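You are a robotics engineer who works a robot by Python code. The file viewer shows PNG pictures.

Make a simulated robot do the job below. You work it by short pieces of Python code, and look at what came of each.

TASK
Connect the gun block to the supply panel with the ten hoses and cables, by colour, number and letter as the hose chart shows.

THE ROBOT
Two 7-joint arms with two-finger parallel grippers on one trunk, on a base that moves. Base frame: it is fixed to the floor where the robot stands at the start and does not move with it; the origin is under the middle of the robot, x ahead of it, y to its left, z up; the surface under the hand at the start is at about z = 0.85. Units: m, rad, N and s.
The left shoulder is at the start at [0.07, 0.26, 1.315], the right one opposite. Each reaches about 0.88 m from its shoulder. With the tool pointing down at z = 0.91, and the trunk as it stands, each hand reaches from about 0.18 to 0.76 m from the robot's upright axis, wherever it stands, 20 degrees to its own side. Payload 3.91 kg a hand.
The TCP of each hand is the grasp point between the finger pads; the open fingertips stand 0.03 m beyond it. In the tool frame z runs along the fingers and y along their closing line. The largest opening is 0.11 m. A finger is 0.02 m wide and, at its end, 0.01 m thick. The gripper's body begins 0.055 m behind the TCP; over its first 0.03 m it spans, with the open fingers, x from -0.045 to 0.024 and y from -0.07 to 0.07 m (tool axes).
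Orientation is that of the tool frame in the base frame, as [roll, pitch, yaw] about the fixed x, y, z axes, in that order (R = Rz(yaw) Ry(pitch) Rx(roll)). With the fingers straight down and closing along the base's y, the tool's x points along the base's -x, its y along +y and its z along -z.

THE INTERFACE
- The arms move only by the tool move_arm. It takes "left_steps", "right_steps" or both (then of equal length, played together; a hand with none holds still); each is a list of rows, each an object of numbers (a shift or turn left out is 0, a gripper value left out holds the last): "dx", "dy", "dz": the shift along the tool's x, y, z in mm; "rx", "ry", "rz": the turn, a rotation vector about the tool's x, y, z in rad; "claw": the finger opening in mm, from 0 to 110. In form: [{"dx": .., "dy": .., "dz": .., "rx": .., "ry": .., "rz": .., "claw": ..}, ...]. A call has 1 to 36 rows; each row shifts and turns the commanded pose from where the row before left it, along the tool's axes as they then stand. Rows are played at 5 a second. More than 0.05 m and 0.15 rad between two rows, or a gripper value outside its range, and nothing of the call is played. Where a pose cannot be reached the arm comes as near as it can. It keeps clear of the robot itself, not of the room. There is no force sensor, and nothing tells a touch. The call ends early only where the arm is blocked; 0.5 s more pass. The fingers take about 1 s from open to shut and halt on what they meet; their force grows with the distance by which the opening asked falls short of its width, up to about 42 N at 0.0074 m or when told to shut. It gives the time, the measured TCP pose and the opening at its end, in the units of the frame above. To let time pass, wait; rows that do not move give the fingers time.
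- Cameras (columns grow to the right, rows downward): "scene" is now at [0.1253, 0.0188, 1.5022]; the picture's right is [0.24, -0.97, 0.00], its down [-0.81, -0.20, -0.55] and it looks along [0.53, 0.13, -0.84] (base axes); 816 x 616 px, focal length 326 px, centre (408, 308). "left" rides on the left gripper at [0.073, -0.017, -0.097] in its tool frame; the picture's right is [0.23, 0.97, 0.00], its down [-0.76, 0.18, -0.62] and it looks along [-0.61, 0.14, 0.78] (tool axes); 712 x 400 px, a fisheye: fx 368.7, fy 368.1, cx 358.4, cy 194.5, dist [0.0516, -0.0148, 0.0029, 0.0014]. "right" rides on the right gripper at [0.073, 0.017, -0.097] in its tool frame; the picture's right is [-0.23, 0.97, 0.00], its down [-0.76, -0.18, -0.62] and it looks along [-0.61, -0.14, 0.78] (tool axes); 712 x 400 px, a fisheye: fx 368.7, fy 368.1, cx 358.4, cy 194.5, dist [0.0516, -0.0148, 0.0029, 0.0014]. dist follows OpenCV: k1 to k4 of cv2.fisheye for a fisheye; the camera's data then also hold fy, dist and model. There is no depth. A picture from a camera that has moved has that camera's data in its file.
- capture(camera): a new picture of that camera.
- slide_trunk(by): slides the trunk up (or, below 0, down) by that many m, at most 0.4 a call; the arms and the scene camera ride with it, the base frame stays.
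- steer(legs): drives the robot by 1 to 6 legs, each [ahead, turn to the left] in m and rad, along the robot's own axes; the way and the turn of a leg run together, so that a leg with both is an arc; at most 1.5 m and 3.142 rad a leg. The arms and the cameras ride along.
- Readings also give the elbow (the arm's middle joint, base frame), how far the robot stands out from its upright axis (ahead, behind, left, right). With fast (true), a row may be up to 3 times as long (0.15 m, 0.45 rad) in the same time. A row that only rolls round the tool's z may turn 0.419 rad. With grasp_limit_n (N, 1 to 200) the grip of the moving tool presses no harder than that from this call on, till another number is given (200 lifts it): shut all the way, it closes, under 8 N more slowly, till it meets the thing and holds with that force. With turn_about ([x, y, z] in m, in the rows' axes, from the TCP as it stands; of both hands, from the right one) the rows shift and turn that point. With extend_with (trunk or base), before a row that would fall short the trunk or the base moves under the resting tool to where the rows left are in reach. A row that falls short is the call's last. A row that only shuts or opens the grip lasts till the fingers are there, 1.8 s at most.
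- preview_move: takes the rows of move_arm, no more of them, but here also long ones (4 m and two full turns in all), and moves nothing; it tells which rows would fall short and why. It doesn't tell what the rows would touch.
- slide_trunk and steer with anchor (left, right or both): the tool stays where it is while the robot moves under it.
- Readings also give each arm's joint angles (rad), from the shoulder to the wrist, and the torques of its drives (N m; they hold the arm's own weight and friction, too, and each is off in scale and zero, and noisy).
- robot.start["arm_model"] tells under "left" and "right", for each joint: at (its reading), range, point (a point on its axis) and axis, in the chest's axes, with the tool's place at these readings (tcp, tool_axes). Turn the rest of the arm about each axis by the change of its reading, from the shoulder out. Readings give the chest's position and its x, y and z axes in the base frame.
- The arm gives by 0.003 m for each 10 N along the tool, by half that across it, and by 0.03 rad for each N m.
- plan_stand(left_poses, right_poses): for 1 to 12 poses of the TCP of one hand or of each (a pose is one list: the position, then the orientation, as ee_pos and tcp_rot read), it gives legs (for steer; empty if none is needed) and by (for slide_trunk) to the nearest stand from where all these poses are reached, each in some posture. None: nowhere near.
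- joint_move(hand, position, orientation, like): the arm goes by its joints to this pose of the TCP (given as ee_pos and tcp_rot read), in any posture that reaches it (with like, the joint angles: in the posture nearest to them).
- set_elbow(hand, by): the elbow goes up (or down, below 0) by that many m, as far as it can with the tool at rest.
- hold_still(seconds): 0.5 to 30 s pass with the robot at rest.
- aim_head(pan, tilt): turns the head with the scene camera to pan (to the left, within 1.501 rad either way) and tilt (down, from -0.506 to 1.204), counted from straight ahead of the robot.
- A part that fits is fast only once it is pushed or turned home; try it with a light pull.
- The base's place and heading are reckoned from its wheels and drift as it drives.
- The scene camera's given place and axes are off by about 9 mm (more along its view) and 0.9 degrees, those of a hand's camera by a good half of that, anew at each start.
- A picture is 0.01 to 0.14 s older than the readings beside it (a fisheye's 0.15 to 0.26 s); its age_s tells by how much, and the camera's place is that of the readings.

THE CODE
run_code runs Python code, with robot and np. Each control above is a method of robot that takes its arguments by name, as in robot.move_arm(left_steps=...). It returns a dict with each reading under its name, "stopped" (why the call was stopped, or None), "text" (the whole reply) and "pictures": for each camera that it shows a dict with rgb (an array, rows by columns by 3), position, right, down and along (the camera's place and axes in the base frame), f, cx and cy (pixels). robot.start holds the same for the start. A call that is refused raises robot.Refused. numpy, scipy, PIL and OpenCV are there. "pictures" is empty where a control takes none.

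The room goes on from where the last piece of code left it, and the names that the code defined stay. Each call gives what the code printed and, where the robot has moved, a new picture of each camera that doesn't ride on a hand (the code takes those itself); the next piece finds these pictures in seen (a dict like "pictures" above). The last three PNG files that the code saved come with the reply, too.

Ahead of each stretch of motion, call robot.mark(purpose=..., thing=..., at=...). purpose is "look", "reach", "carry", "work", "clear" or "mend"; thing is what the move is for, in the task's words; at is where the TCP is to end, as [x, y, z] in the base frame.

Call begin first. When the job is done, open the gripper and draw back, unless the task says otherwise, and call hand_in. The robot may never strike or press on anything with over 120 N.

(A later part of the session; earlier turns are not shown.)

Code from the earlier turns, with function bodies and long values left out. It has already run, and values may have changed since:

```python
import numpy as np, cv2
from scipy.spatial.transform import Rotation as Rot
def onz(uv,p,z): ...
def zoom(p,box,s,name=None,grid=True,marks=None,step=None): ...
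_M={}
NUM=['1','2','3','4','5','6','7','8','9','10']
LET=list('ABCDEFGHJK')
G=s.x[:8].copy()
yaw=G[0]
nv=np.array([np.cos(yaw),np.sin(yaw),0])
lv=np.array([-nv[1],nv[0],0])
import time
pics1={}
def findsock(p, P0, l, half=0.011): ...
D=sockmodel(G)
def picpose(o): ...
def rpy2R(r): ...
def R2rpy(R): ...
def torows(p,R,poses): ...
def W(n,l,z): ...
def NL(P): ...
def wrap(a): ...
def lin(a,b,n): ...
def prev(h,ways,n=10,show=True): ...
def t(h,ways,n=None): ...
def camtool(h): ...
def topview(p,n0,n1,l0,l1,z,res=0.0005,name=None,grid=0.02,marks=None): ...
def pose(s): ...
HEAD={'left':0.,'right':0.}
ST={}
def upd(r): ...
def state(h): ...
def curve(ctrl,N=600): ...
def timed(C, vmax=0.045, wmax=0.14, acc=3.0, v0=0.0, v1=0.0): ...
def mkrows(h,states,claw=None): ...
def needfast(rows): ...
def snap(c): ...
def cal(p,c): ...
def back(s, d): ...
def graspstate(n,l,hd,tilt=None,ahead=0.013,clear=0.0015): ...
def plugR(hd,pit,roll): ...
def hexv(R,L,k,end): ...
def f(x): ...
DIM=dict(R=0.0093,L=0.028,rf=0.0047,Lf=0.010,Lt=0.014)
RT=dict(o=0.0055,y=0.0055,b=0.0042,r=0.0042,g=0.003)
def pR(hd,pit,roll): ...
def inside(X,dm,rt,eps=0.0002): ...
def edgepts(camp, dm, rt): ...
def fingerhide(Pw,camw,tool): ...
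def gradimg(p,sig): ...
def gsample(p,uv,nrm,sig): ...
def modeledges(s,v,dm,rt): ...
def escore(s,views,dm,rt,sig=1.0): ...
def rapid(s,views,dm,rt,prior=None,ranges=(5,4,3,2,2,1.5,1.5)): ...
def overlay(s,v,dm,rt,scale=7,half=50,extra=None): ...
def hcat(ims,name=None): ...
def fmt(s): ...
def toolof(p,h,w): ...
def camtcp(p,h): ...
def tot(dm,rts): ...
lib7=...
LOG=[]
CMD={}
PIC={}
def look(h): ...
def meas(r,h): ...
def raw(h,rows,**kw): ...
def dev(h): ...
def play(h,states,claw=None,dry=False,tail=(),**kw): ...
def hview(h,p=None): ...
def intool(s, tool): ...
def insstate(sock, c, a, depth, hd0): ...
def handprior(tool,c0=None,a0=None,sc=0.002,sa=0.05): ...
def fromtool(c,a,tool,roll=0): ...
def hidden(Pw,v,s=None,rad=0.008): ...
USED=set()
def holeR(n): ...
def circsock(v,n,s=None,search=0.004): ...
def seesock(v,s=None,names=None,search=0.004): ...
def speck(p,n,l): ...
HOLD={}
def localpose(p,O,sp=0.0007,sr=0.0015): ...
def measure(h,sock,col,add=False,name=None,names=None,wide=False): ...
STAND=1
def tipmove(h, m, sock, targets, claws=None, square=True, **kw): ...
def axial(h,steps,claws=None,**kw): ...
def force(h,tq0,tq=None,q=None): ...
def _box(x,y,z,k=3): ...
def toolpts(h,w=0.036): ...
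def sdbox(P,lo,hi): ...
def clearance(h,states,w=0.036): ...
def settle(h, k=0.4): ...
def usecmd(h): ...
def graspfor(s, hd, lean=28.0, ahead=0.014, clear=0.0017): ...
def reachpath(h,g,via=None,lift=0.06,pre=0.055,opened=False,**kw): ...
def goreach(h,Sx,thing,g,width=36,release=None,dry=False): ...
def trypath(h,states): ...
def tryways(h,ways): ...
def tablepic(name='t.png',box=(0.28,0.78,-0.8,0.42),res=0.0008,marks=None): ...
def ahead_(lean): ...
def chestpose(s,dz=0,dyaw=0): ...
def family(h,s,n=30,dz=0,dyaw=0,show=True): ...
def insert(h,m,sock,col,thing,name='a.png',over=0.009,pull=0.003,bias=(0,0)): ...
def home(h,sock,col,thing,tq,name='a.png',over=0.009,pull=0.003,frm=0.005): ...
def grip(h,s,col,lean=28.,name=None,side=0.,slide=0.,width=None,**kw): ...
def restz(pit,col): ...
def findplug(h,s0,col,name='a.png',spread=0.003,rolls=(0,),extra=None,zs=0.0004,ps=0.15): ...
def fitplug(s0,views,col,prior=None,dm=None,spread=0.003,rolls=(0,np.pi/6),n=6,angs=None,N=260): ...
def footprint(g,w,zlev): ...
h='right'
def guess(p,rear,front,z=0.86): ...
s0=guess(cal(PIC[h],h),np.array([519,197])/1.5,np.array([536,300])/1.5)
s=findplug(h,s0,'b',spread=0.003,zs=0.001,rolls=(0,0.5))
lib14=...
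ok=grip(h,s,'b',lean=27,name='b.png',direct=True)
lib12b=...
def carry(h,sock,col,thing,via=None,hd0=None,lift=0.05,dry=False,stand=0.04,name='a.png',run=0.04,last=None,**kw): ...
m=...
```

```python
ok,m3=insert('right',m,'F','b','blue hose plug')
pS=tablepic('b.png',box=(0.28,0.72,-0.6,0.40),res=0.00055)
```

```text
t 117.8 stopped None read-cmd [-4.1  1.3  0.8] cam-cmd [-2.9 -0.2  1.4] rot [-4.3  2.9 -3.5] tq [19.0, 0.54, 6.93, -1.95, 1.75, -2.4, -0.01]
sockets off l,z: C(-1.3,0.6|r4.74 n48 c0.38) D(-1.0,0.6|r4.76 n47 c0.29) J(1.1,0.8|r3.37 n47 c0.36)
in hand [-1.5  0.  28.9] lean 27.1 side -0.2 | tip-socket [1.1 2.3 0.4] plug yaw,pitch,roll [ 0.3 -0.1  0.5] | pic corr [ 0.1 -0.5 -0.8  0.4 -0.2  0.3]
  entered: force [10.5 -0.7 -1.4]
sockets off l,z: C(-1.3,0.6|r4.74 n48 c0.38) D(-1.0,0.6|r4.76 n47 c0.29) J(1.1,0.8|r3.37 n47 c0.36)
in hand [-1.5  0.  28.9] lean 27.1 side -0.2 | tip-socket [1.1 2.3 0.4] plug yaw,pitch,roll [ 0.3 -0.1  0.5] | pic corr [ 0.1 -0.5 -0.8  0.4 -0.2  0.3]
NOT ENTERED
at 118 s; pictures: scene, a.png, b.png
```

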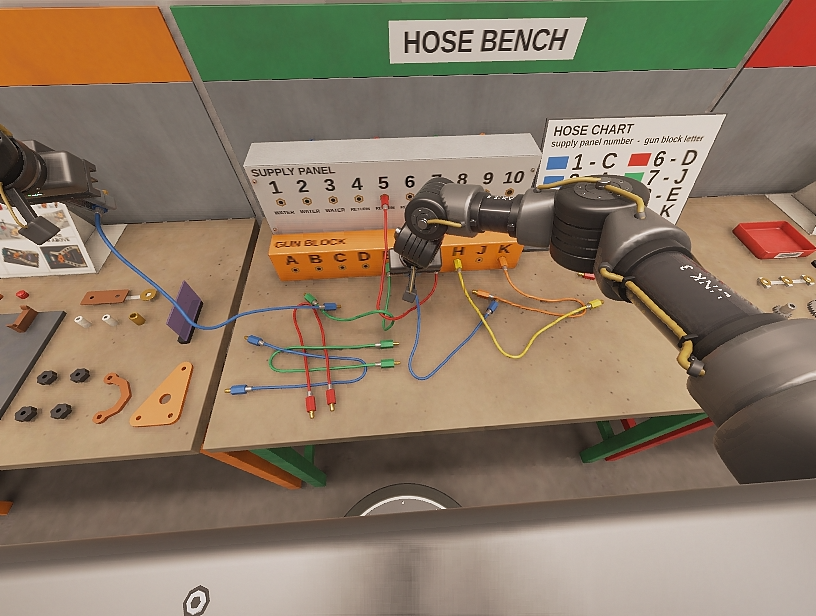

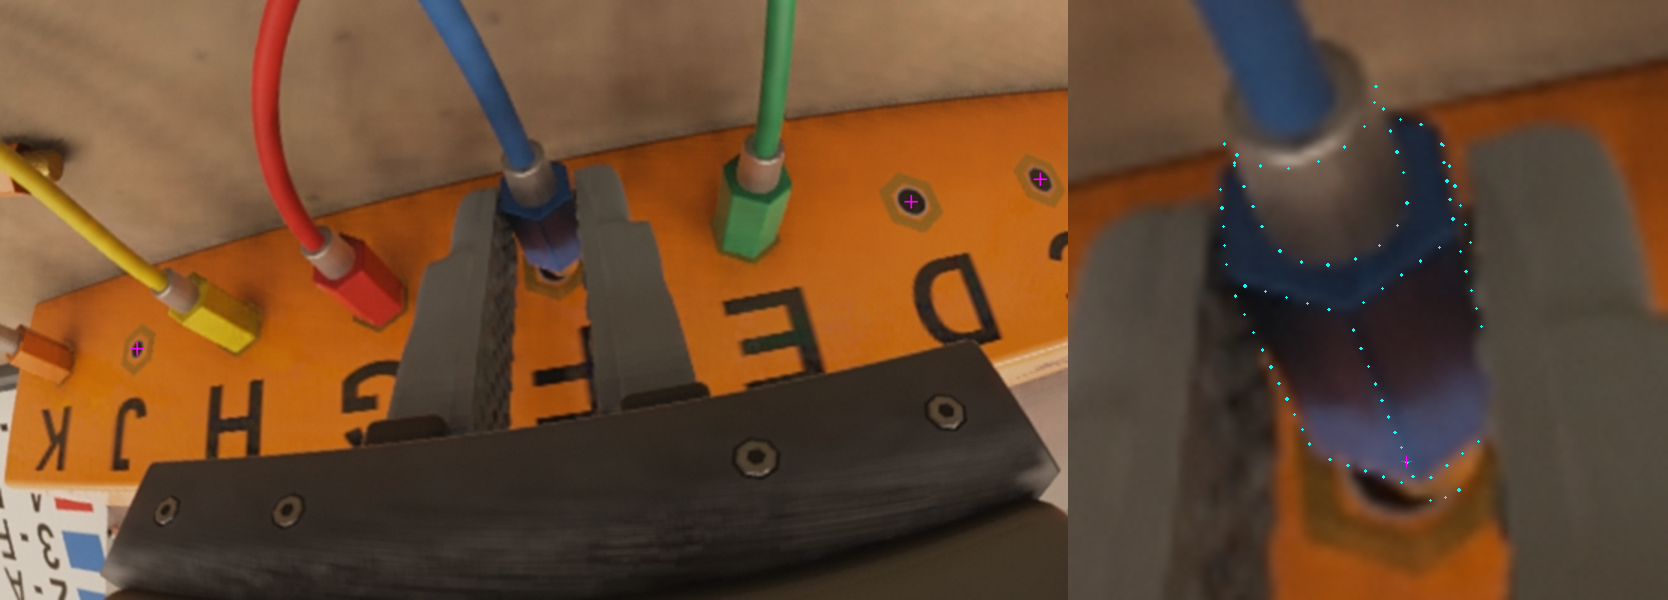

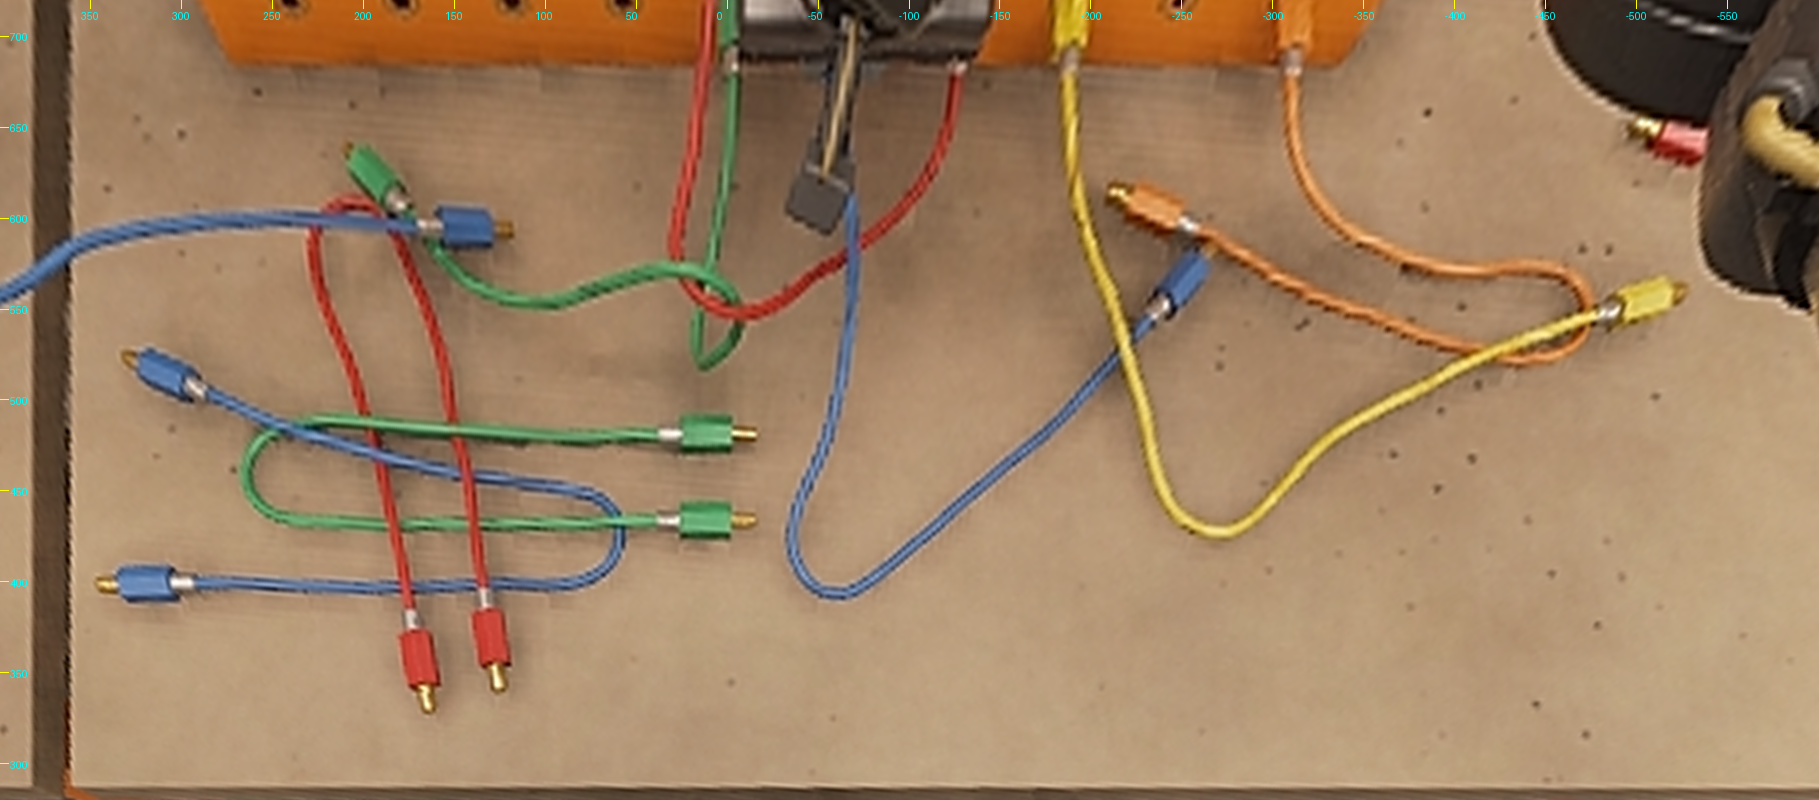

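```python
lib7=lib7.replace("    look(h); LOG","    time.sleep(0.45); look(h); LOG"); _L,_C,_P=LOG,CMD,PIC; exec(lib7); LOG,CMD,PIC=_L,_C,_P; open('lib7.py','w').write(lib7)
look('right'); m1=measure('right','F','b')
robot.mark(purpose='mend',thing='centre blue hose plug on socket F',at=(m1['tool'][0]+nv*0.004).tolist())
dl=0.0002-m1['e'][1]
axial('right',[(-0.005,0,0),(-0.002,dl,0),(0,0,0),(0.004,0,0),(0.003,0,0)])
m1=measure('right','F','b',name='a.png'); print(force('right',m['tq']))
```

```text
sockets off l,z: C(-1.5,0.7|r4.72 n48 c0.37) D(-1.1,0.7|r4.76 n48 c0.30) J(1.0,0.9|r3.36 n46 c0.37)
in hand [-1.4 -0.  28.8] lean 27.0 side -0.3 | tip-socket [1.1 2.2 0.5] plug yaw,pitch,roll [ 0.2 -0.1 -0. ] | pic corr [ 0.1 -0.6 -0.8  0.5  0.2  0.3]
t 119.6 stopped None read-cmd [ 0.  -0.2  0.1] cam-cmd [-0.9  1.1  1.2] rot [-0.5  1.9 -0.2] tq [17.85, -1.12, 7.98, -0.51, 1.3, -1.11, -0.1] grip 0.0175
sockets off l,z: D(1.2,0.1|r4.78 n48 c0.30) J(1.0,0.1|r3.37 n45 c0.35)
in hand [-1.3  0.1 28.5] lean 26.9 side 0.0 | tip-socket [3.9 0.2 0.7] plug yaw,pitch,roll [0.2 0.2 0.1] | pic corr [-0.8  0.1  0.3 -0.1 -0.9  0.1]
[3.1 0.7 1.5]
at 120 s; pictures: scene, a.png
```

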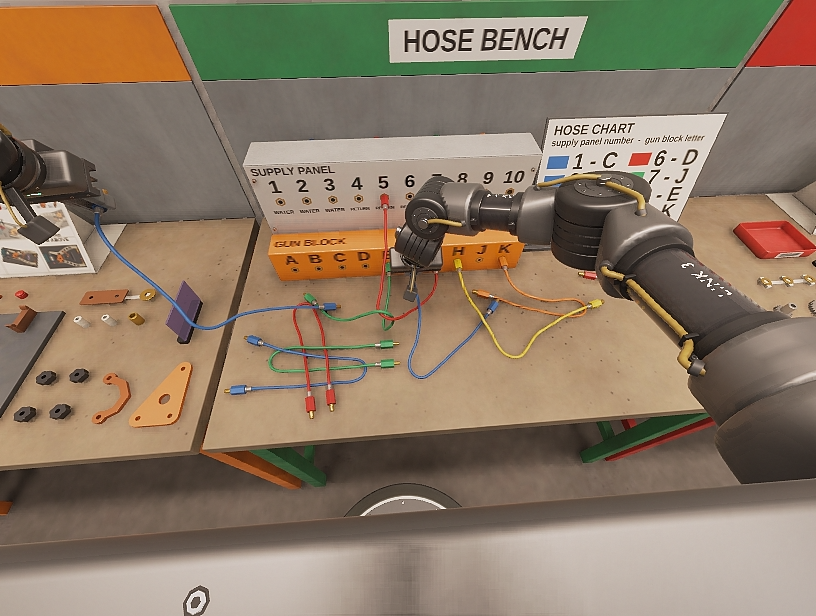

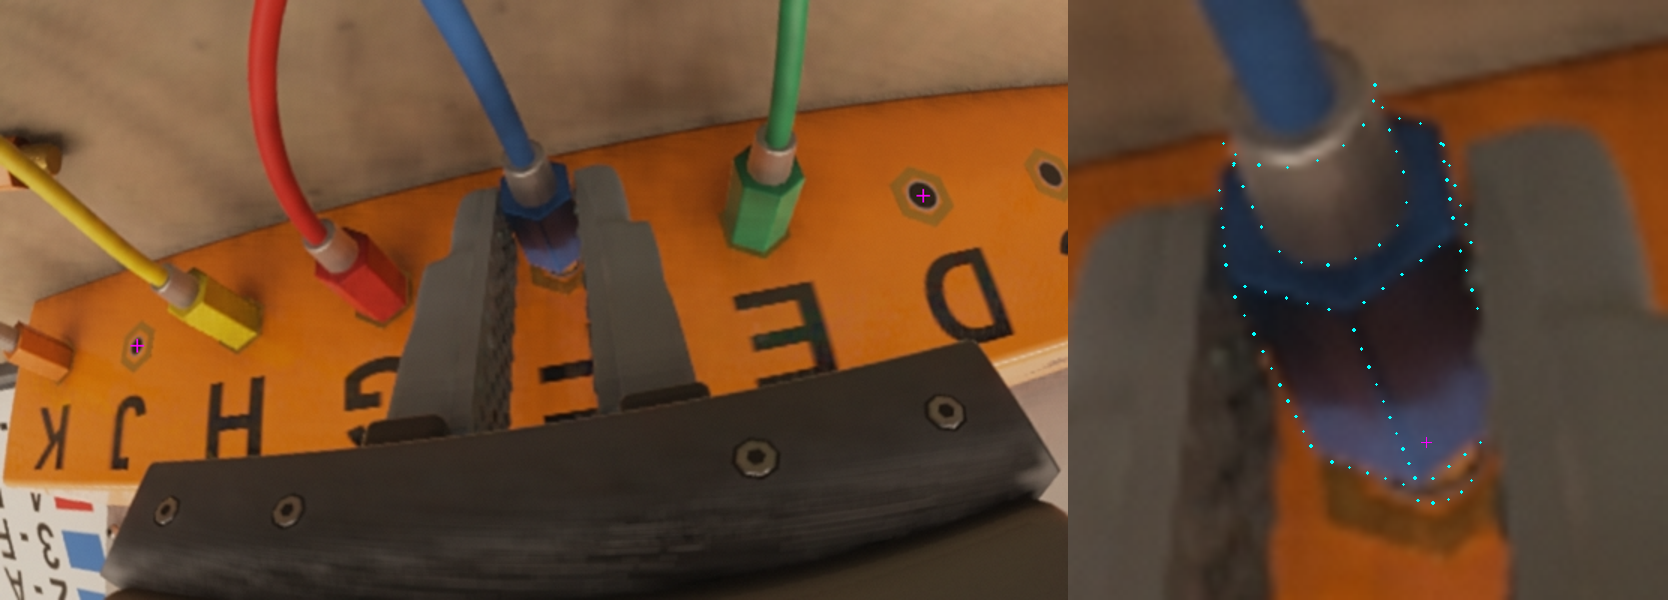

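```python
robot.mark(purpose='work',thing='press blue hose plug home in socket F',at=(m1['tool'][0]+nv*0.01).tolist())
ok,m3=home('right','F','b','blue hose plug',m['tq'],frm=0.0045)
```

```text
t 121.2 stopped None read-cmd [-7.7 -1.2  1.9] cam-cmd [-8.  -0.2  0.5] rot [-1.9 12.4 -1. ] tq [21.1, 1.53, 7.67, -4.24, 3.47, -3.93, -0.1] grip 0.0175
sockets off l,z: D(-0.3,-0.6|r4.76 n48 c0.30) J(0.5,-0.7|r3.46 n40 c0.37)
in hand [-1.5  0.  28.8] lean 26.9 side -0.1 | tip-socket [14.9 -0.2  0.4] plug yaw,pitch,roll [ 0.2 -0.4 -0.1] | pic corr [ 0.1  0.6 -0.7 -0.4 -0.1 -0.2]
  pressed: force [21.9  0.3 -4.3]
t 122.0 stopped None read-cmd [ 3.9 -0.1  0.8] cam-cmd [4.2 0.7 0. ] rot [-1.6 -8.6  2.3] tq [14.66, -2.04, 6.34, 3.32, 0.0, 0.87, 0.02] grip 0.0175
sockets off l,z: D(0.7,-0.7|r4.76 n48 c0.31) J(0.3,-1.2|r3.45 n43 c0.37)
in hand [-1.3  0.1 28.5] lean 26.9 side -0.1 | tip-socket [14.6  0.1  0.8] plug yaw,pitch,roll [-0.   0.8 -0.5] | pic corr [-0.3  0.8 -0.1 -0.7 -0.4 -1.3]
  pulled: force [-8.6  1.1  2.3]
HOLDS
at 122 s; pictures: scene, a.png
```

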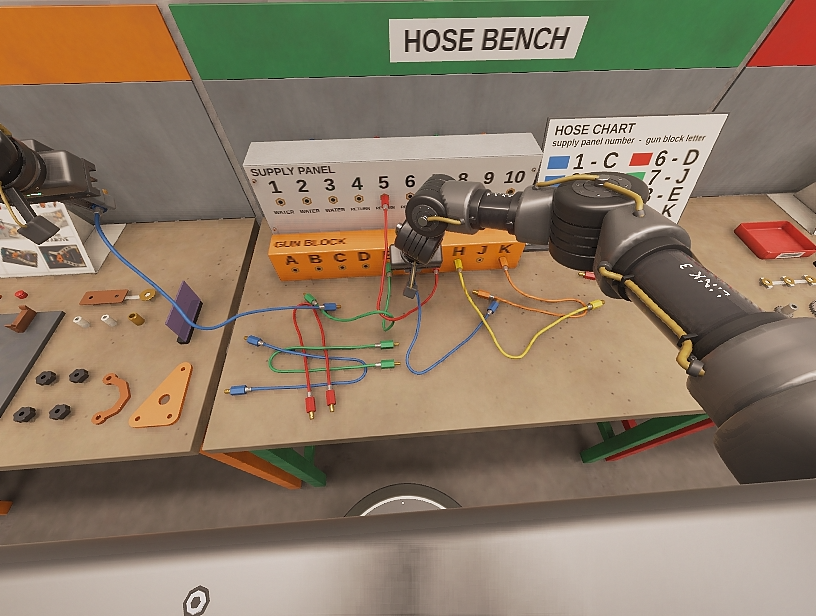

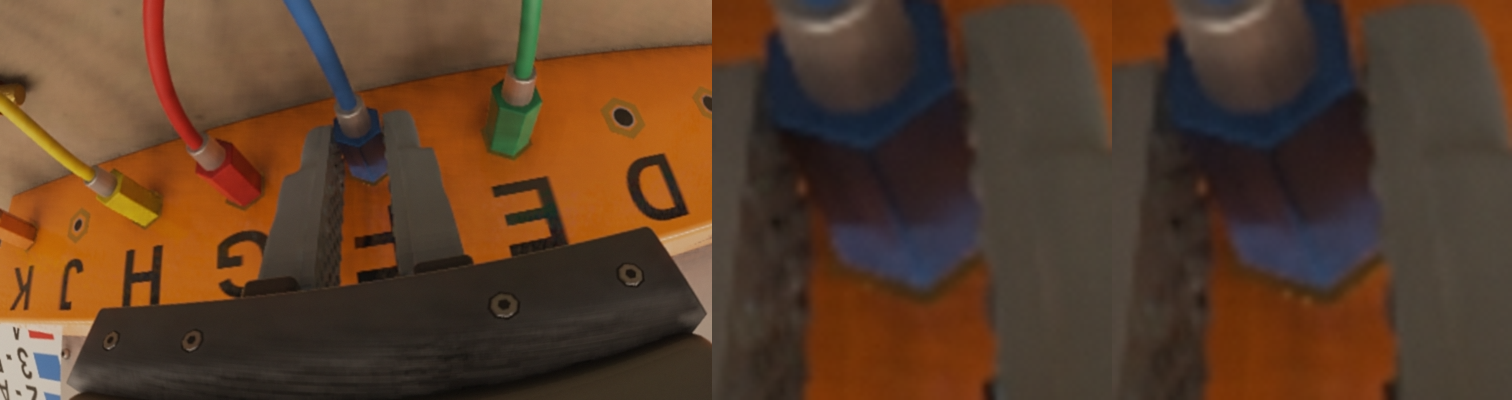

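```python
def fam(h,s,dyaw=0,dz=0,dn=0,n=26):
    s=np.array(s,float); s[0]-=dn
    sol=family(h,s,n=n,dz=dz,dyaw=dyaw,show=False); m=_M[h]
    if not sol: return '-'
    mg=[np.min(np.minimum(q-m['rng'][:,0],m['rng'][:,1]-q)) for q in sol]; q=sol[int(np.argmax(mg))]
    return 'n%d marg %.2f %s'%(len(sol),max(mg),q.round(1))
for dy in (0.25,0.35,0.5):
    print('turn',dy)
    print('  g2b',fam('right',[.611,.181,.883,-320,24],dy))
    print('  g1a',fam('right',[.481,.029,.883,-450,26],dy),'| trunk up',fam('right',[.481,.029,.883,-450,26],dy,0.1))
    print('  J  ',fam('right',[.66,-.234,.917,-360,28],dy),' 8',fam('right',[.73,-.176,1.064,-360,28],dy))
for dy in (-0.3,-0.45,-0.6):
    print('turn',dy)
    print('  g1a',fam('left',[.481,.029,.883,-90,28],dy))
    print('  J  ',fam('left',[.67,-.234,.917,0,28],dy),' 7',fam('left',[.74,-.118,1.064,0,28],dy))
    print('  9 r',fam('right',[.74,-.234,1.064,-360,28],dy),' hold',fam('right',[.55,-.5,1.0,-330,28],dy))
```

```text
turn 0.25
  g2b n7 marg 0.38 [ 1.1 -0.  -1.3  0.9 -1.  -0.7  1.7]
  g1a n7 marg 0.13 [ 1.5 -0.3 -2.4  1.3 -1.2  0.3 -1.4] | trunk up n13 marg 0.10 [ 1.2 -0.3 -2.3  0.8 -1.4  0.1 -1.7]
  J   n12 marg 0.44 [ 0.3  0.1  0.3  1.7 -0.1 -1.6  0.1]  8 n5 marg 0.22 [ 1.6  0.7 -1.7  1.5 -1.2 -0.4  2.6]
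turn 0.35
  g2b n12 marg 0.52 [ 1.2  0.1 -1.7  1.1 -0.9 -0.5  2.1]
  g1a n3 marg 0.18 [ 1.6 -0.1 -2.4  1.4 -1.2  0.2 -1.3] | trunk up n9 marg 0.11 [ 1.2 -0.1 -2.2  1.  -1.4 -0.  -1.6]
  J   n12 marg 0.50 [ 1.3  1.  -1.8  1.8 -0.9 -0.6  2.5]  8 n17 marg 0.30 [ 1.7  0.8 -1.9  1.6 -1.2 -0.4  2.7]
turn 0.5
  g2b n8 marg 0.54 [ 1.3  0.3 -1.8  1.4 -0.9 -0.5  2.3]
  g1a n2 marg 0.23 [ 1.6  0.1 -2.3  1.6 -1.2  0.2 -1.1] | trunk up n3 marg 0.22 [ 1.3  0.  -2.3  1.3 -1.2  0.  -1.3]
  J   n12 marg 0.50 [ 1.2  1.3 -1.7  1.9 -0.8 -0.7  2.5]  8 n10 marg 0.26 [ 1.9 -0.1  2.1  1.8  0.8 -0.3 -2.7]
turn -0.3
  g1a n15 marg 0.57 [ 1.3  0.8 -1.9  1.9 -0.6 -0.3  1.3]
  J   n12 marg 0.14 [ 1.  -0.3 -0.9  0.5 -0.5 -1.2  1.5]  7 n12 marg 0.32 [ 1.1 -0.1 -0.3  1.  -0.9 -1.6  1.5]
  9 r n12 marg 0.18 [ 1.4 -0.2 -0.6  0.3 -0.8 -0.9  1. ]  hold n11 marg 0.66 [ 1.5  0.7 -1.8  1.3 -0.8  0.2  1.4]
turn -0.45
  g1a n9 marg 0.46 [ 0.9  1.  -1.4  2.  -0.8 -0.4  1.2]
  J   n9 marg 0.38 [ 1.  -0.  -0.9  0.8 -0.9 -1.2  2.1]  7 n5 marg 0.21 [ 0.9  0.  -0.2  1.3 -0.4 -1.8  1. ]
  9 r -  hold n17 marg 0.64 [ 1.6  0.4 -1.9  1.  -0.8  0.3  1.4]
turn -0.6
  g1a n11 marg 0.37 [ 0.2  1.  -0.6  2.1 -1.1 -0.5  1.1]
  J   n11 marg 0.44 [ 0.7  0.1 -0.6  1.2  0.3 -1.6  0.8]  7 n8 marg 0.12 [ 0.8  0.2 -0.3  1.6  0.1 -1.9  0.6]
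  9 r -  hold n13 marg 0.32 [ 1.5  0.  -1.6  0.4 -1.1  0.3  0.8]
at 122 s; pictures: none, as the robot has not moved
```

```python
lib17=r'''
def advance(h,rows):
    p,R=CMD[h]
    for w in rows:
        p=p+R@np.array([w.get(k,0) for k in('dx','dy','dz')])/1000; R=R@Rot.from_rotvec([w.get(k,0) for k in('rx','ry','rz')]).as_matrix()
    CMD[h]=(p,R)
def logone(h,r):
    look(h); LOG.append((h,r['clock'],CMD.get(h),meas(r,h),ST[h+'_cam'],r[h+'_joint angles'],r[h+'_joint torques'],r[h+'_grip_width']))
def resample(Sx,s0,n):
    A=np.vstack([s0,Sx]); t=np.linspace(0,len(Sx),n+1)[1:]
    return np.stack([np.interp(t,np.arange(len(A)),A[:,i]) for i in range(5)],1)
def both(SL,SR,clawL=None,clawR=None,firstL=None,firstR=None,dry=False):
    usecmd('left'); usecmd('right'); n=max(len(SL),len(SR))
    SL=resample(SL,state('left'),n); SR=resample(SR,state('right'),n)
    rl=mkrows('left',SL,clawL); rr=mkrows('right',SR,clawR)
    if firstL is not None or firstR is not None:
        rl=[{} if firstL is None else {'claw':firstL}]+rl; rr=[{} if firstR is None else {'claw':firstR}]+rr
    o=robot.preview_move(left_steps=rl,right_steps=rr); ok='fall short' not in o['text']
    if dry or not ok: print(len(rl),o['text'][:500]); return ok
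    r=upd(robot.move_arm(left_steps=rl,right_steps=rr,**({'fast':True} if needfast(rl+rr) else {})))
    advance('left',rl); advance('right',rr); HEAD['left']=SL[-1][3]; HEAD['right']=SR[-1][3]; time.sleep(0.45)
    for h in('left','right'): logone(h,r); print(h,dev(h),np.round(r[h+'_joint angles'],2)); settle(h)
    print(len(rl),'rows t',r['clock'],'stopped',r['stopped']); return True
def turn(a,anchor=None,ahead=0):
    global STAND
    h0=ST['robot x, y, heading'][2]
    r=upd(robot.steer(legs=[[ahead,a]],**({'anchor':anchor} if anchor else {}))); time.sleep(0.8)
    print('t',r['clock'],'stopped',r['stopped'],r['robot x, y, heading'],'chest z',r['chest position'][2])
    for h in('left','right'):
        if anchor not in(h,'both'): HEAD[h]+=np.degrees(r['robot x, y, heading'][2]-h0)
        look(h); p,R=ST[h+'_cam']; old=CMD[h][0]; CMD[h]=((p+np.array(r[h+'_ee_pos']))/2,R); s=state(h); print(h,(s[:3]*1e3).round(1),s[3:].round(1),'moved',(NL(CMD[h][0]-old)*1e3).round(0),np.round(r[h+'_joint angles'],2))
    return r
'''
open('lib17.py','w').write(lib17); exec(lib17)
usecmd('right'); s0=state('right'); a=back(s0,0.06); b=a.copy(); b[1]-=0.025; b[2]+=0.03
SR=timed(curve([s0,a,b,(0.57,-0.09,1.07,-352,26)]),vmax=0.035); clearance('right',SR,0.03)
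usecmd('left'); l0=state('left'); SL=timed(curve([l0,(0.50,0.50,1.23,12,38)]),vmax=0.025)
robot.mark(purpose='clear',thing='blue hose plug in F; other blue hose off the green plug',at=W(0.57,-0.09,1.07).tolist())
both(SL,SR,clawR=30,firstR=30)
zoom(snap('scene'),(150,150,450,390),4,'a.png',grid=False)
```

```text
clear: fing-plugF 6mm@1, fing-block 13mm@0, fing-plugG 23mm@1
left read-cmd [0.4 2.1 0.2] cam-cmd [ 0.1  2.1 -0.2] rot [-0.5  2.2 -3. ] [ 2.39  1.32 -2.02  2.11 -1.4  -0.21  2.53]
right read-cmd [ 0.3 -0.7 -0.4] cam-cmd [-0.2  0.8 -0.5] rot [-2.3 -1.4  0.5] [ 1.73  0.26 -1.8   1.82 -1.27 -0.34  2.96]
10 rows t 124.8 stopped None
at 125 s; pictures: scene, a.png
```

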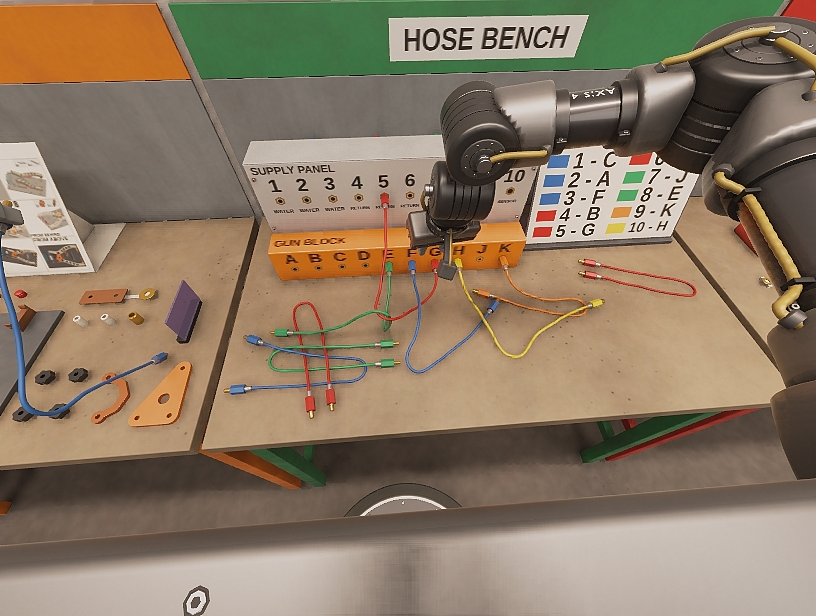

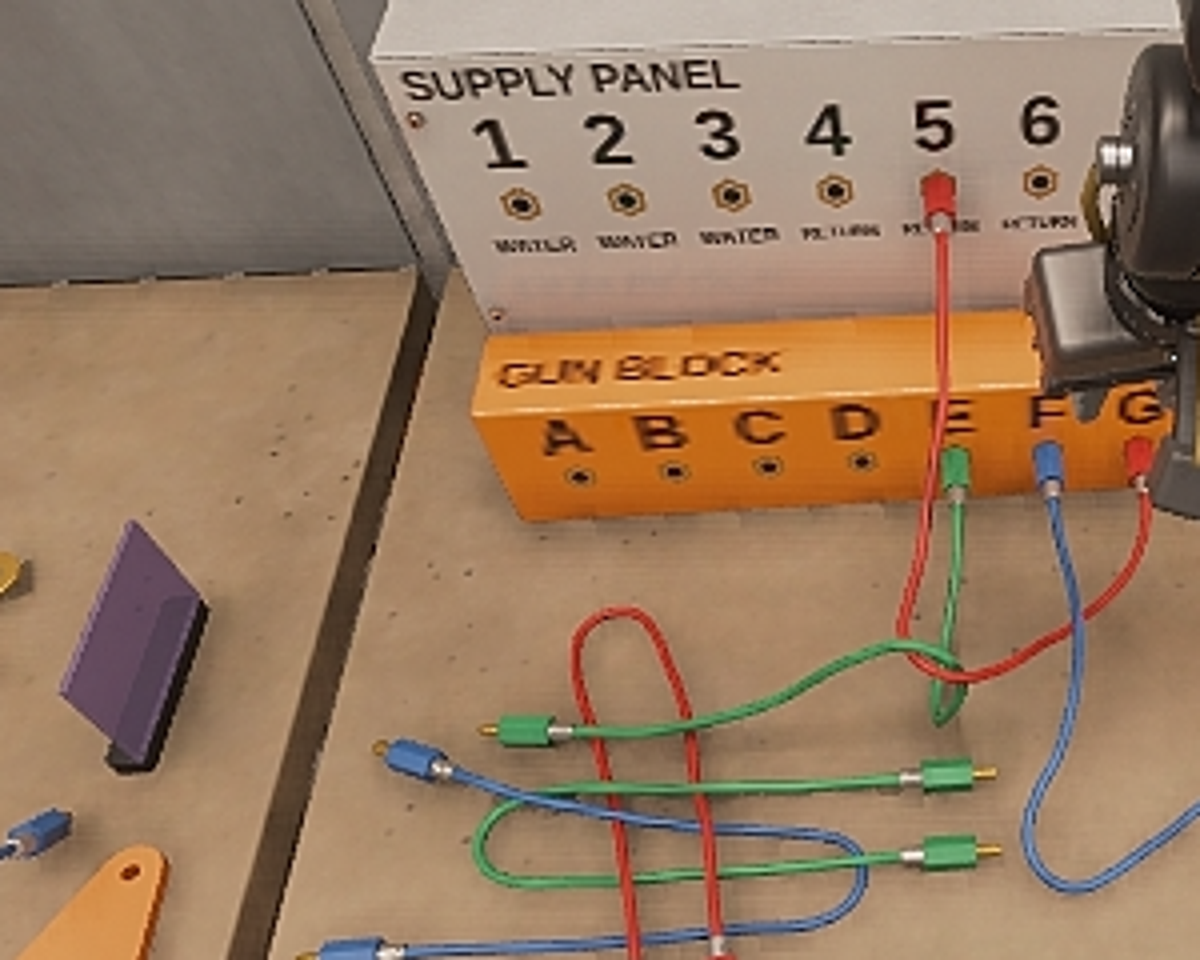

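```python
pn=snap('scene'); A=pics1['scene']['rgb']; B=pn['rgb']
hcat([zoom(A,(0,270,230,450),4,grid=False),zoom(B,(0,270,230,450),4,grid=False)],'a.png')
look('left'); look('right')
hcat([zoom(PIC['left'],(0,0,712,400),1,grid=False),zoom(PIC['right'],(0,0,712,400),1,grid=False)],'b.png')
pS=cal(pn,'scene')
for z in (0.86,0.9,0.95,1.0): print(z,NL(onz((160,357),pS,z)).round(3),NL(onz((45,413),pS,z)).round(3))
```

```text
0.86 [0.484 0.499 0.86 ] [0.378 0.679 0.86 ]
0.9 [0.462 0.468 0.9  ] [0.362 0.636 0.9  ]
0.95 [0.434 0.429 0.95 ] [0.343 0.583 0.95 ]
1.0 [0.407 0.39  1.   ] [0.323 0.53  1.   ]
at 127 s; pictures: a.png, b.png
```

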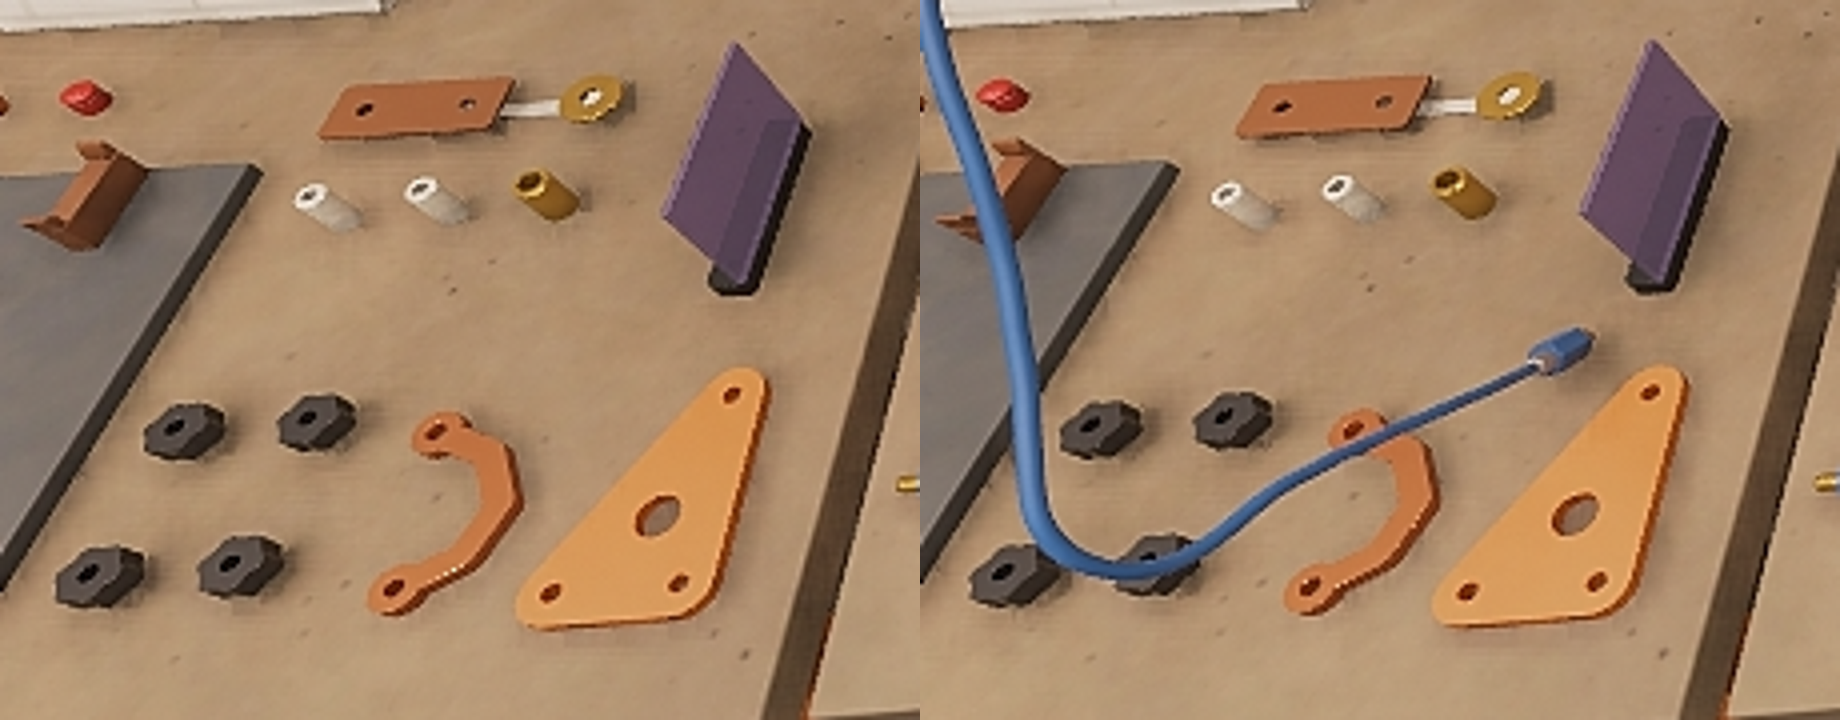

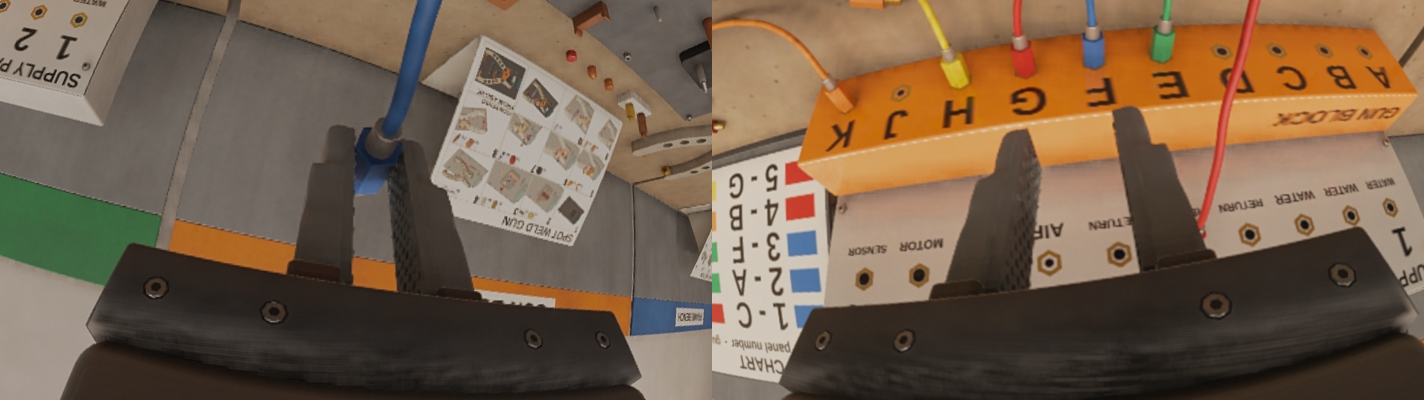

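```python
pS0=cal(pn,'scene'); vS=dict(p=pS0,rs=.5)
s0=guess(pS0,(572/4+149.5,733/4+149.5),(482/4+149.5,731/4+149.5),0.858)
s_g2b,_=rapid(s0,[vS],DIM,RT['g'],lambda s:[(s[2]-restz(s[4],'g'))/.001,s[4]/.1,s[5]/.3]); print(fmt(s_g2b))
print(fam('right',graspfor(s_g2b,np.degrees(s_g2b[3])-360),0.35))
robot.mark(purpose='reach',thing='green hose, second plug',at=W(*graspfor(s_g2b,-270)[:3]).tolist())
r=turn(0.35,anchor='left')
lib18=r'''
def register(new=True,names=None):
    # a new stand: find the sockets in the scene picture and move the model so that it fits the present reckoning
    global G,D,yaw,nv,lv,STAND
    p=snap('scene'); pc=cal(p,'scene'); O={}
    for n in names or NUM+LET:
        if n in USED: continue
        f=findsock(pc,D[n],lv)
        if f is None: continue
        want=0.0125 if n in('9','10','H','K') else 0.007 if n in('7','8','E','J') else 0.0095
        if abs(f[2][0]-want)<0.0016 and abs(f[2][1]-want)<0.002 and f[2][2]<0.45: O[n]=(f[0],(f[1]-D[n])@lv*1e3,(f[1]-D[n])[2]*1e3)
    print({n:(round(float(v[1]),1),round(float(v[2]),1)) for n,v in O.items()}); return p,{n:v[0] for n,v in O.items()}
'''
exec(lib18)
p,O=register()
```

```text
[526.8 247.7 858.4] [81.1  1.4 -2.1]
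n7 marg 0.52 [ 1.   0.1 -1.4  1.3 -0.9 -0.4  1.3]
t 130.7 stopped None [-0.0018, 0.0021, 0.75] chest z 1.3171
left [ 497.5  502.7 1228.7] [12.4 37.9] moved [-2.  1. -1.] [ 2.11  0.78 -1.97  1.82 -1.06 -0.16  2.48]
right [ 566.8  112.9 1068.7] [-331.5   25.9] moved [ -4. 203.  -1.] [ 1.71  0.26 -1.79  1.81 -1.28 -0.35  2.95]
{'1': (0.4, 0.2), '6': (0.2, 0.2), '7': (0.3, 0.3), '8': (0.2, 0.3), '9': (0.2, 0.3), '10': (-0.1, 0.5), 'A': (0.3, 0.4), 'B': (0.4, 0.2), 'D': (0.2, 0.4), 'J': (0.3, 0.3)}
at 131 s; pictures: scene
```

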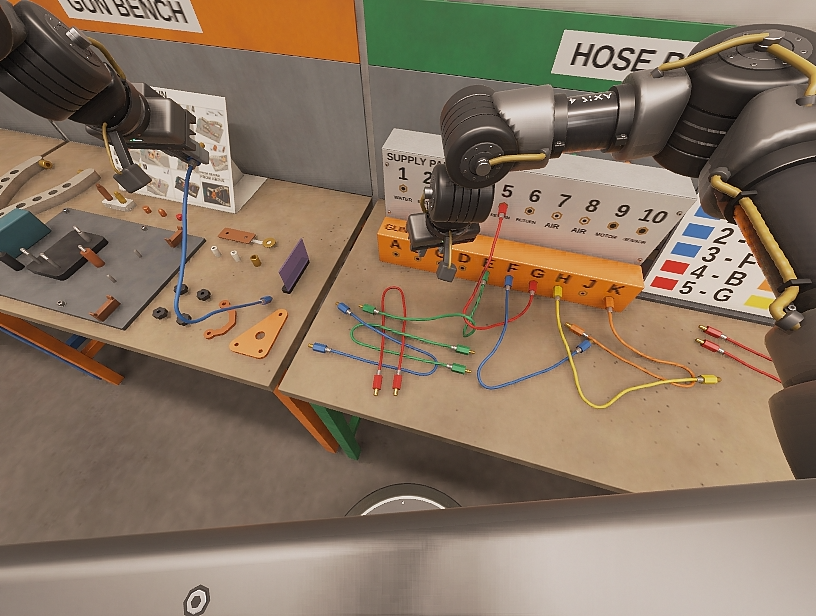

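```python
h='right'; g=graspfor(s_g2b,np.degrees(s_g2b[3])-360,lean=29)
usecmd(h); s0=state(h); b=back(g,0.12); b[3]-=10
Sx=timed(curve([s0,b,back(g,0.05)]),vmax=0.035)
ok=goreach(h,Sx,'green hose, second plug',g,width=30)
if ok: s=findplug(h,s_g2b,'g',spread=0.003,zs=0.001,rolls=(0,0.5))
```

```text
clear: fing-table 2mm@10, cam-table 56mm@10, body-table 68mm@10
10 rows t 133.3 stopped None read-cmd [-0.9 -0.6  0.3] cam-cmd [-1.3  0.1  0.2] rot [-6.3 -3.1  3. ] q [ 1.41  0.2  -1.91  1.51 -0.65 -0.23  1.71] chest z 1.3175
plug [526.3 247.  858.5] [83.1 -1.4 44.4] score 4.0 moved [-0.5 -0.7  0.1] dz 0.1
at 133 s; pictures: scene, a.png
```

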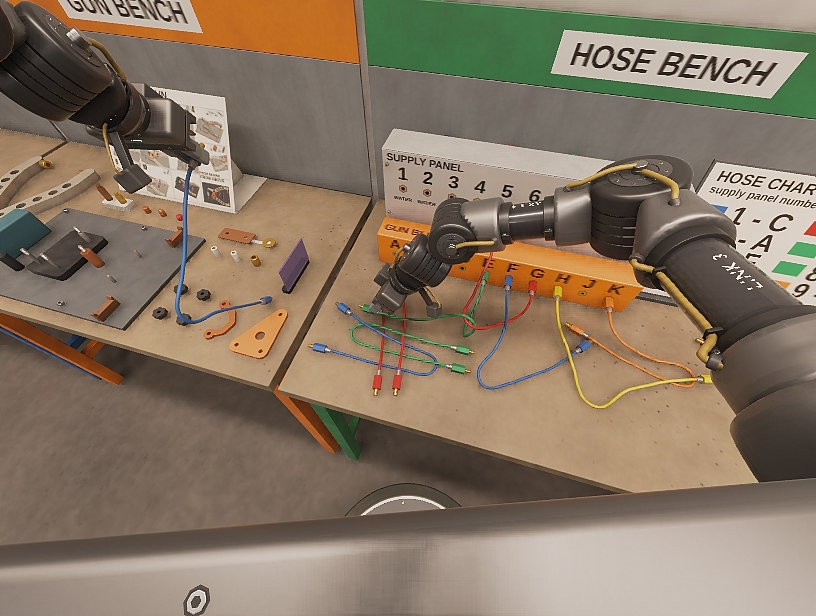

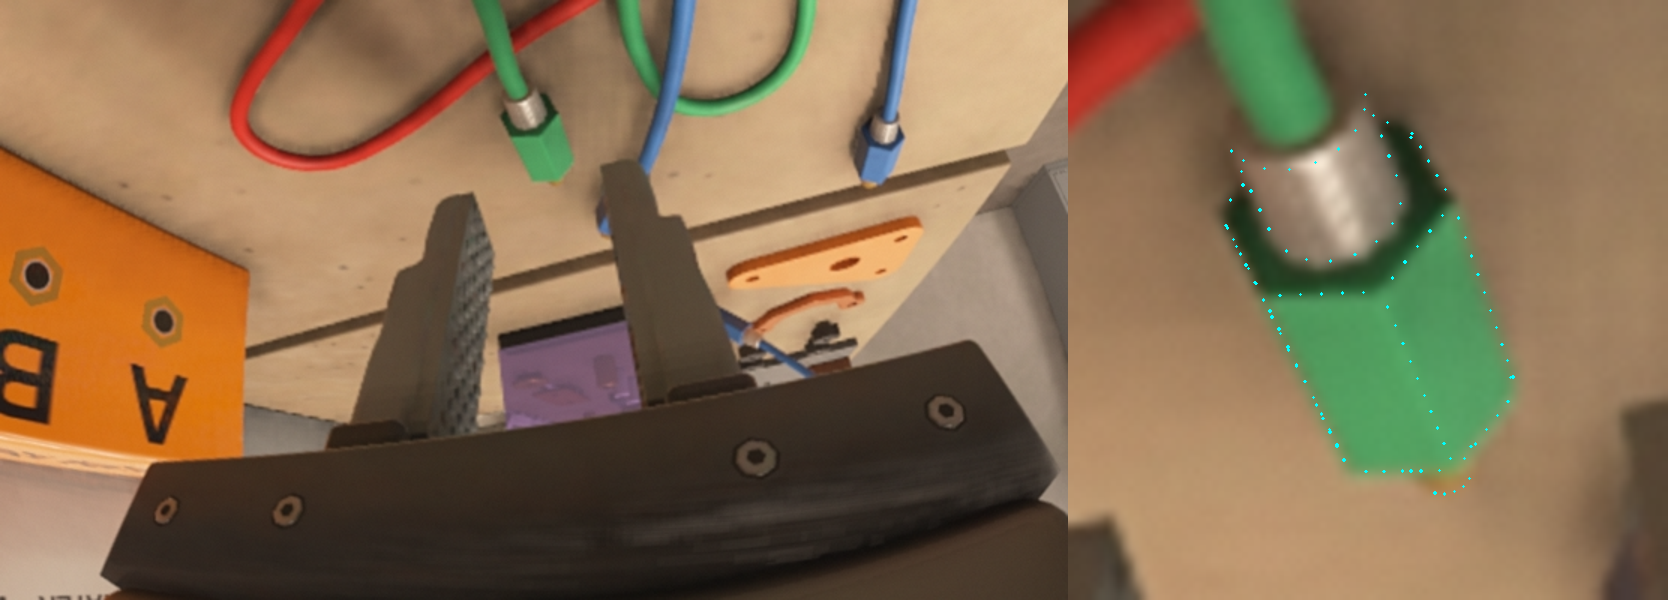

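```python
s[5]=wrap(s[5]*6)/6
ok=grip(h,s,'g',lean=29,name='b.png')
if ok:
    m=carry(h,'8','g','green hose to supply socket 8',lift=0.09,via=[(0.49,0.10,1.03,-300,28),(0.52,-0.09,1.09,-340,29)],run=0.07,vmax=0.04)
```

```text
right 6 rows t 135.2 stopped None at [525.6 233.4 883.4] [-277.1   27.6] err [1.  0.2 0.7] grip 0.0169 q [ 1.34  0.08 -1.94  1.29 -0.65 -0.16  1.62] chest z 1.3175 
    read-cmd [-1.   0.4  0.7] cam-cmd [-0.1  0.5  0.9] rot [ 5.8 -3.7 -0.2]
in hand [-1.2  0.1 27.6] lean 29.6 roll -16.5 planned [-1.1  0.  27.9] score 3.6
clear: fing-panel 6mm@18, body-panel 18mm@18, fing-table 29mm@0
   -> (row 11: joint 3, 7 at its end (1 is at the shoulder); short by 0.016 m and 0.052 rad; another posture of the arm reaches the last pose; with extend_with the robot looks for a place from which the row n rows 4
19 rows
at 136 s; pictures: scene, b.png
```

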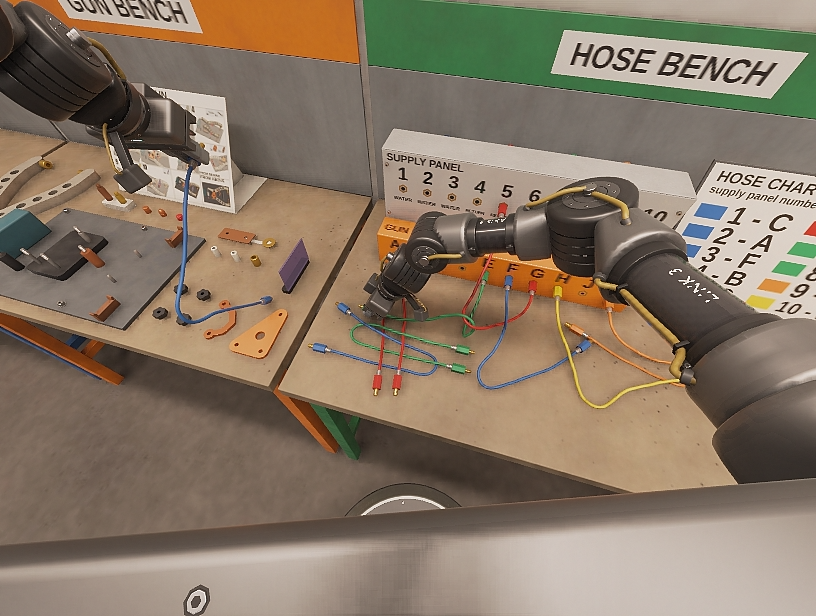

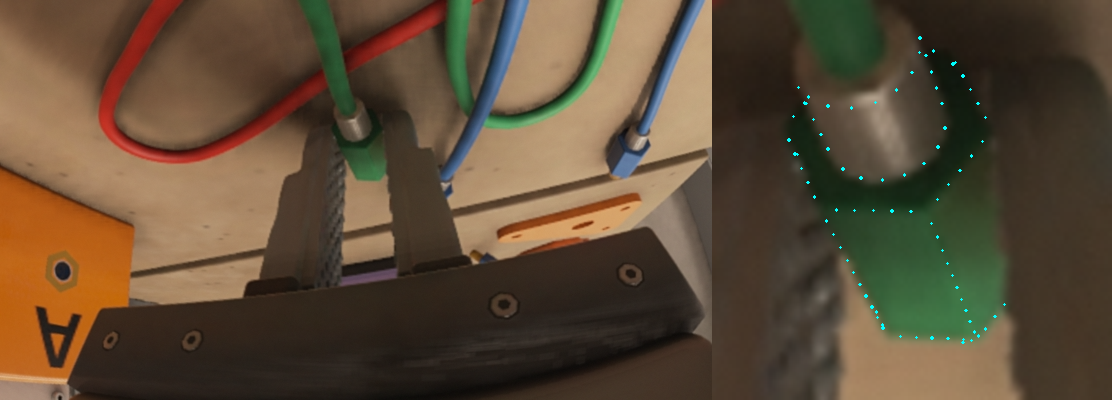

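```python
m=carry(h,'8','g','green hose to supply socket 8',lift=0.09,via=[(0.52,0.11,1.04,-285,29),(0.56,-0.08,1.10,-310,31)],last=[(-0.045,-0.003,0.008,12),(-0.02,0,0.002,0)],vmax=0.04)
```

```text
clear: fing-panel 6mm@19, body-panel 18mm@19, fing-table 30mm@0
   -> every row is in reach
right 20 rows t 140.1 stopped None at [ 690.  -176.6 1063. ] [-359.5   29.8] err [ 0.5  1.  -0.6] grip 0.0169 q [ 1.77  0.89 -1.93  1.84 -1.17 -0.43  2.81] chest z 1.3158 
    read-cmd [ 0.4  0.8 -0.8] cam-cmd [ 0.5  1.  -0.6] rot [-3.7 -2.  -4.6]
sockets off l,z: 6(0.2,-0.5|r4.71 n48 c0.20) 7(0.3,-0.3|r3.53 n48 c0.23) 8(0.3,-0.1|r3.47 n41 c0.19) 10(0.7,0.2|r5.95 n48 c0.29)
in hand [-0.9  0.2 27.1] lean 29.7 side 0.6 | tip-socket [-25.3   1.5   0. ] plug yaw,pitch,roll [  1.    0.1 -14.7] | pic corr [-0.2  0.2 -0.4  0.  -0.6  2. ]
at 140 s; pictures: scene, a.png
```

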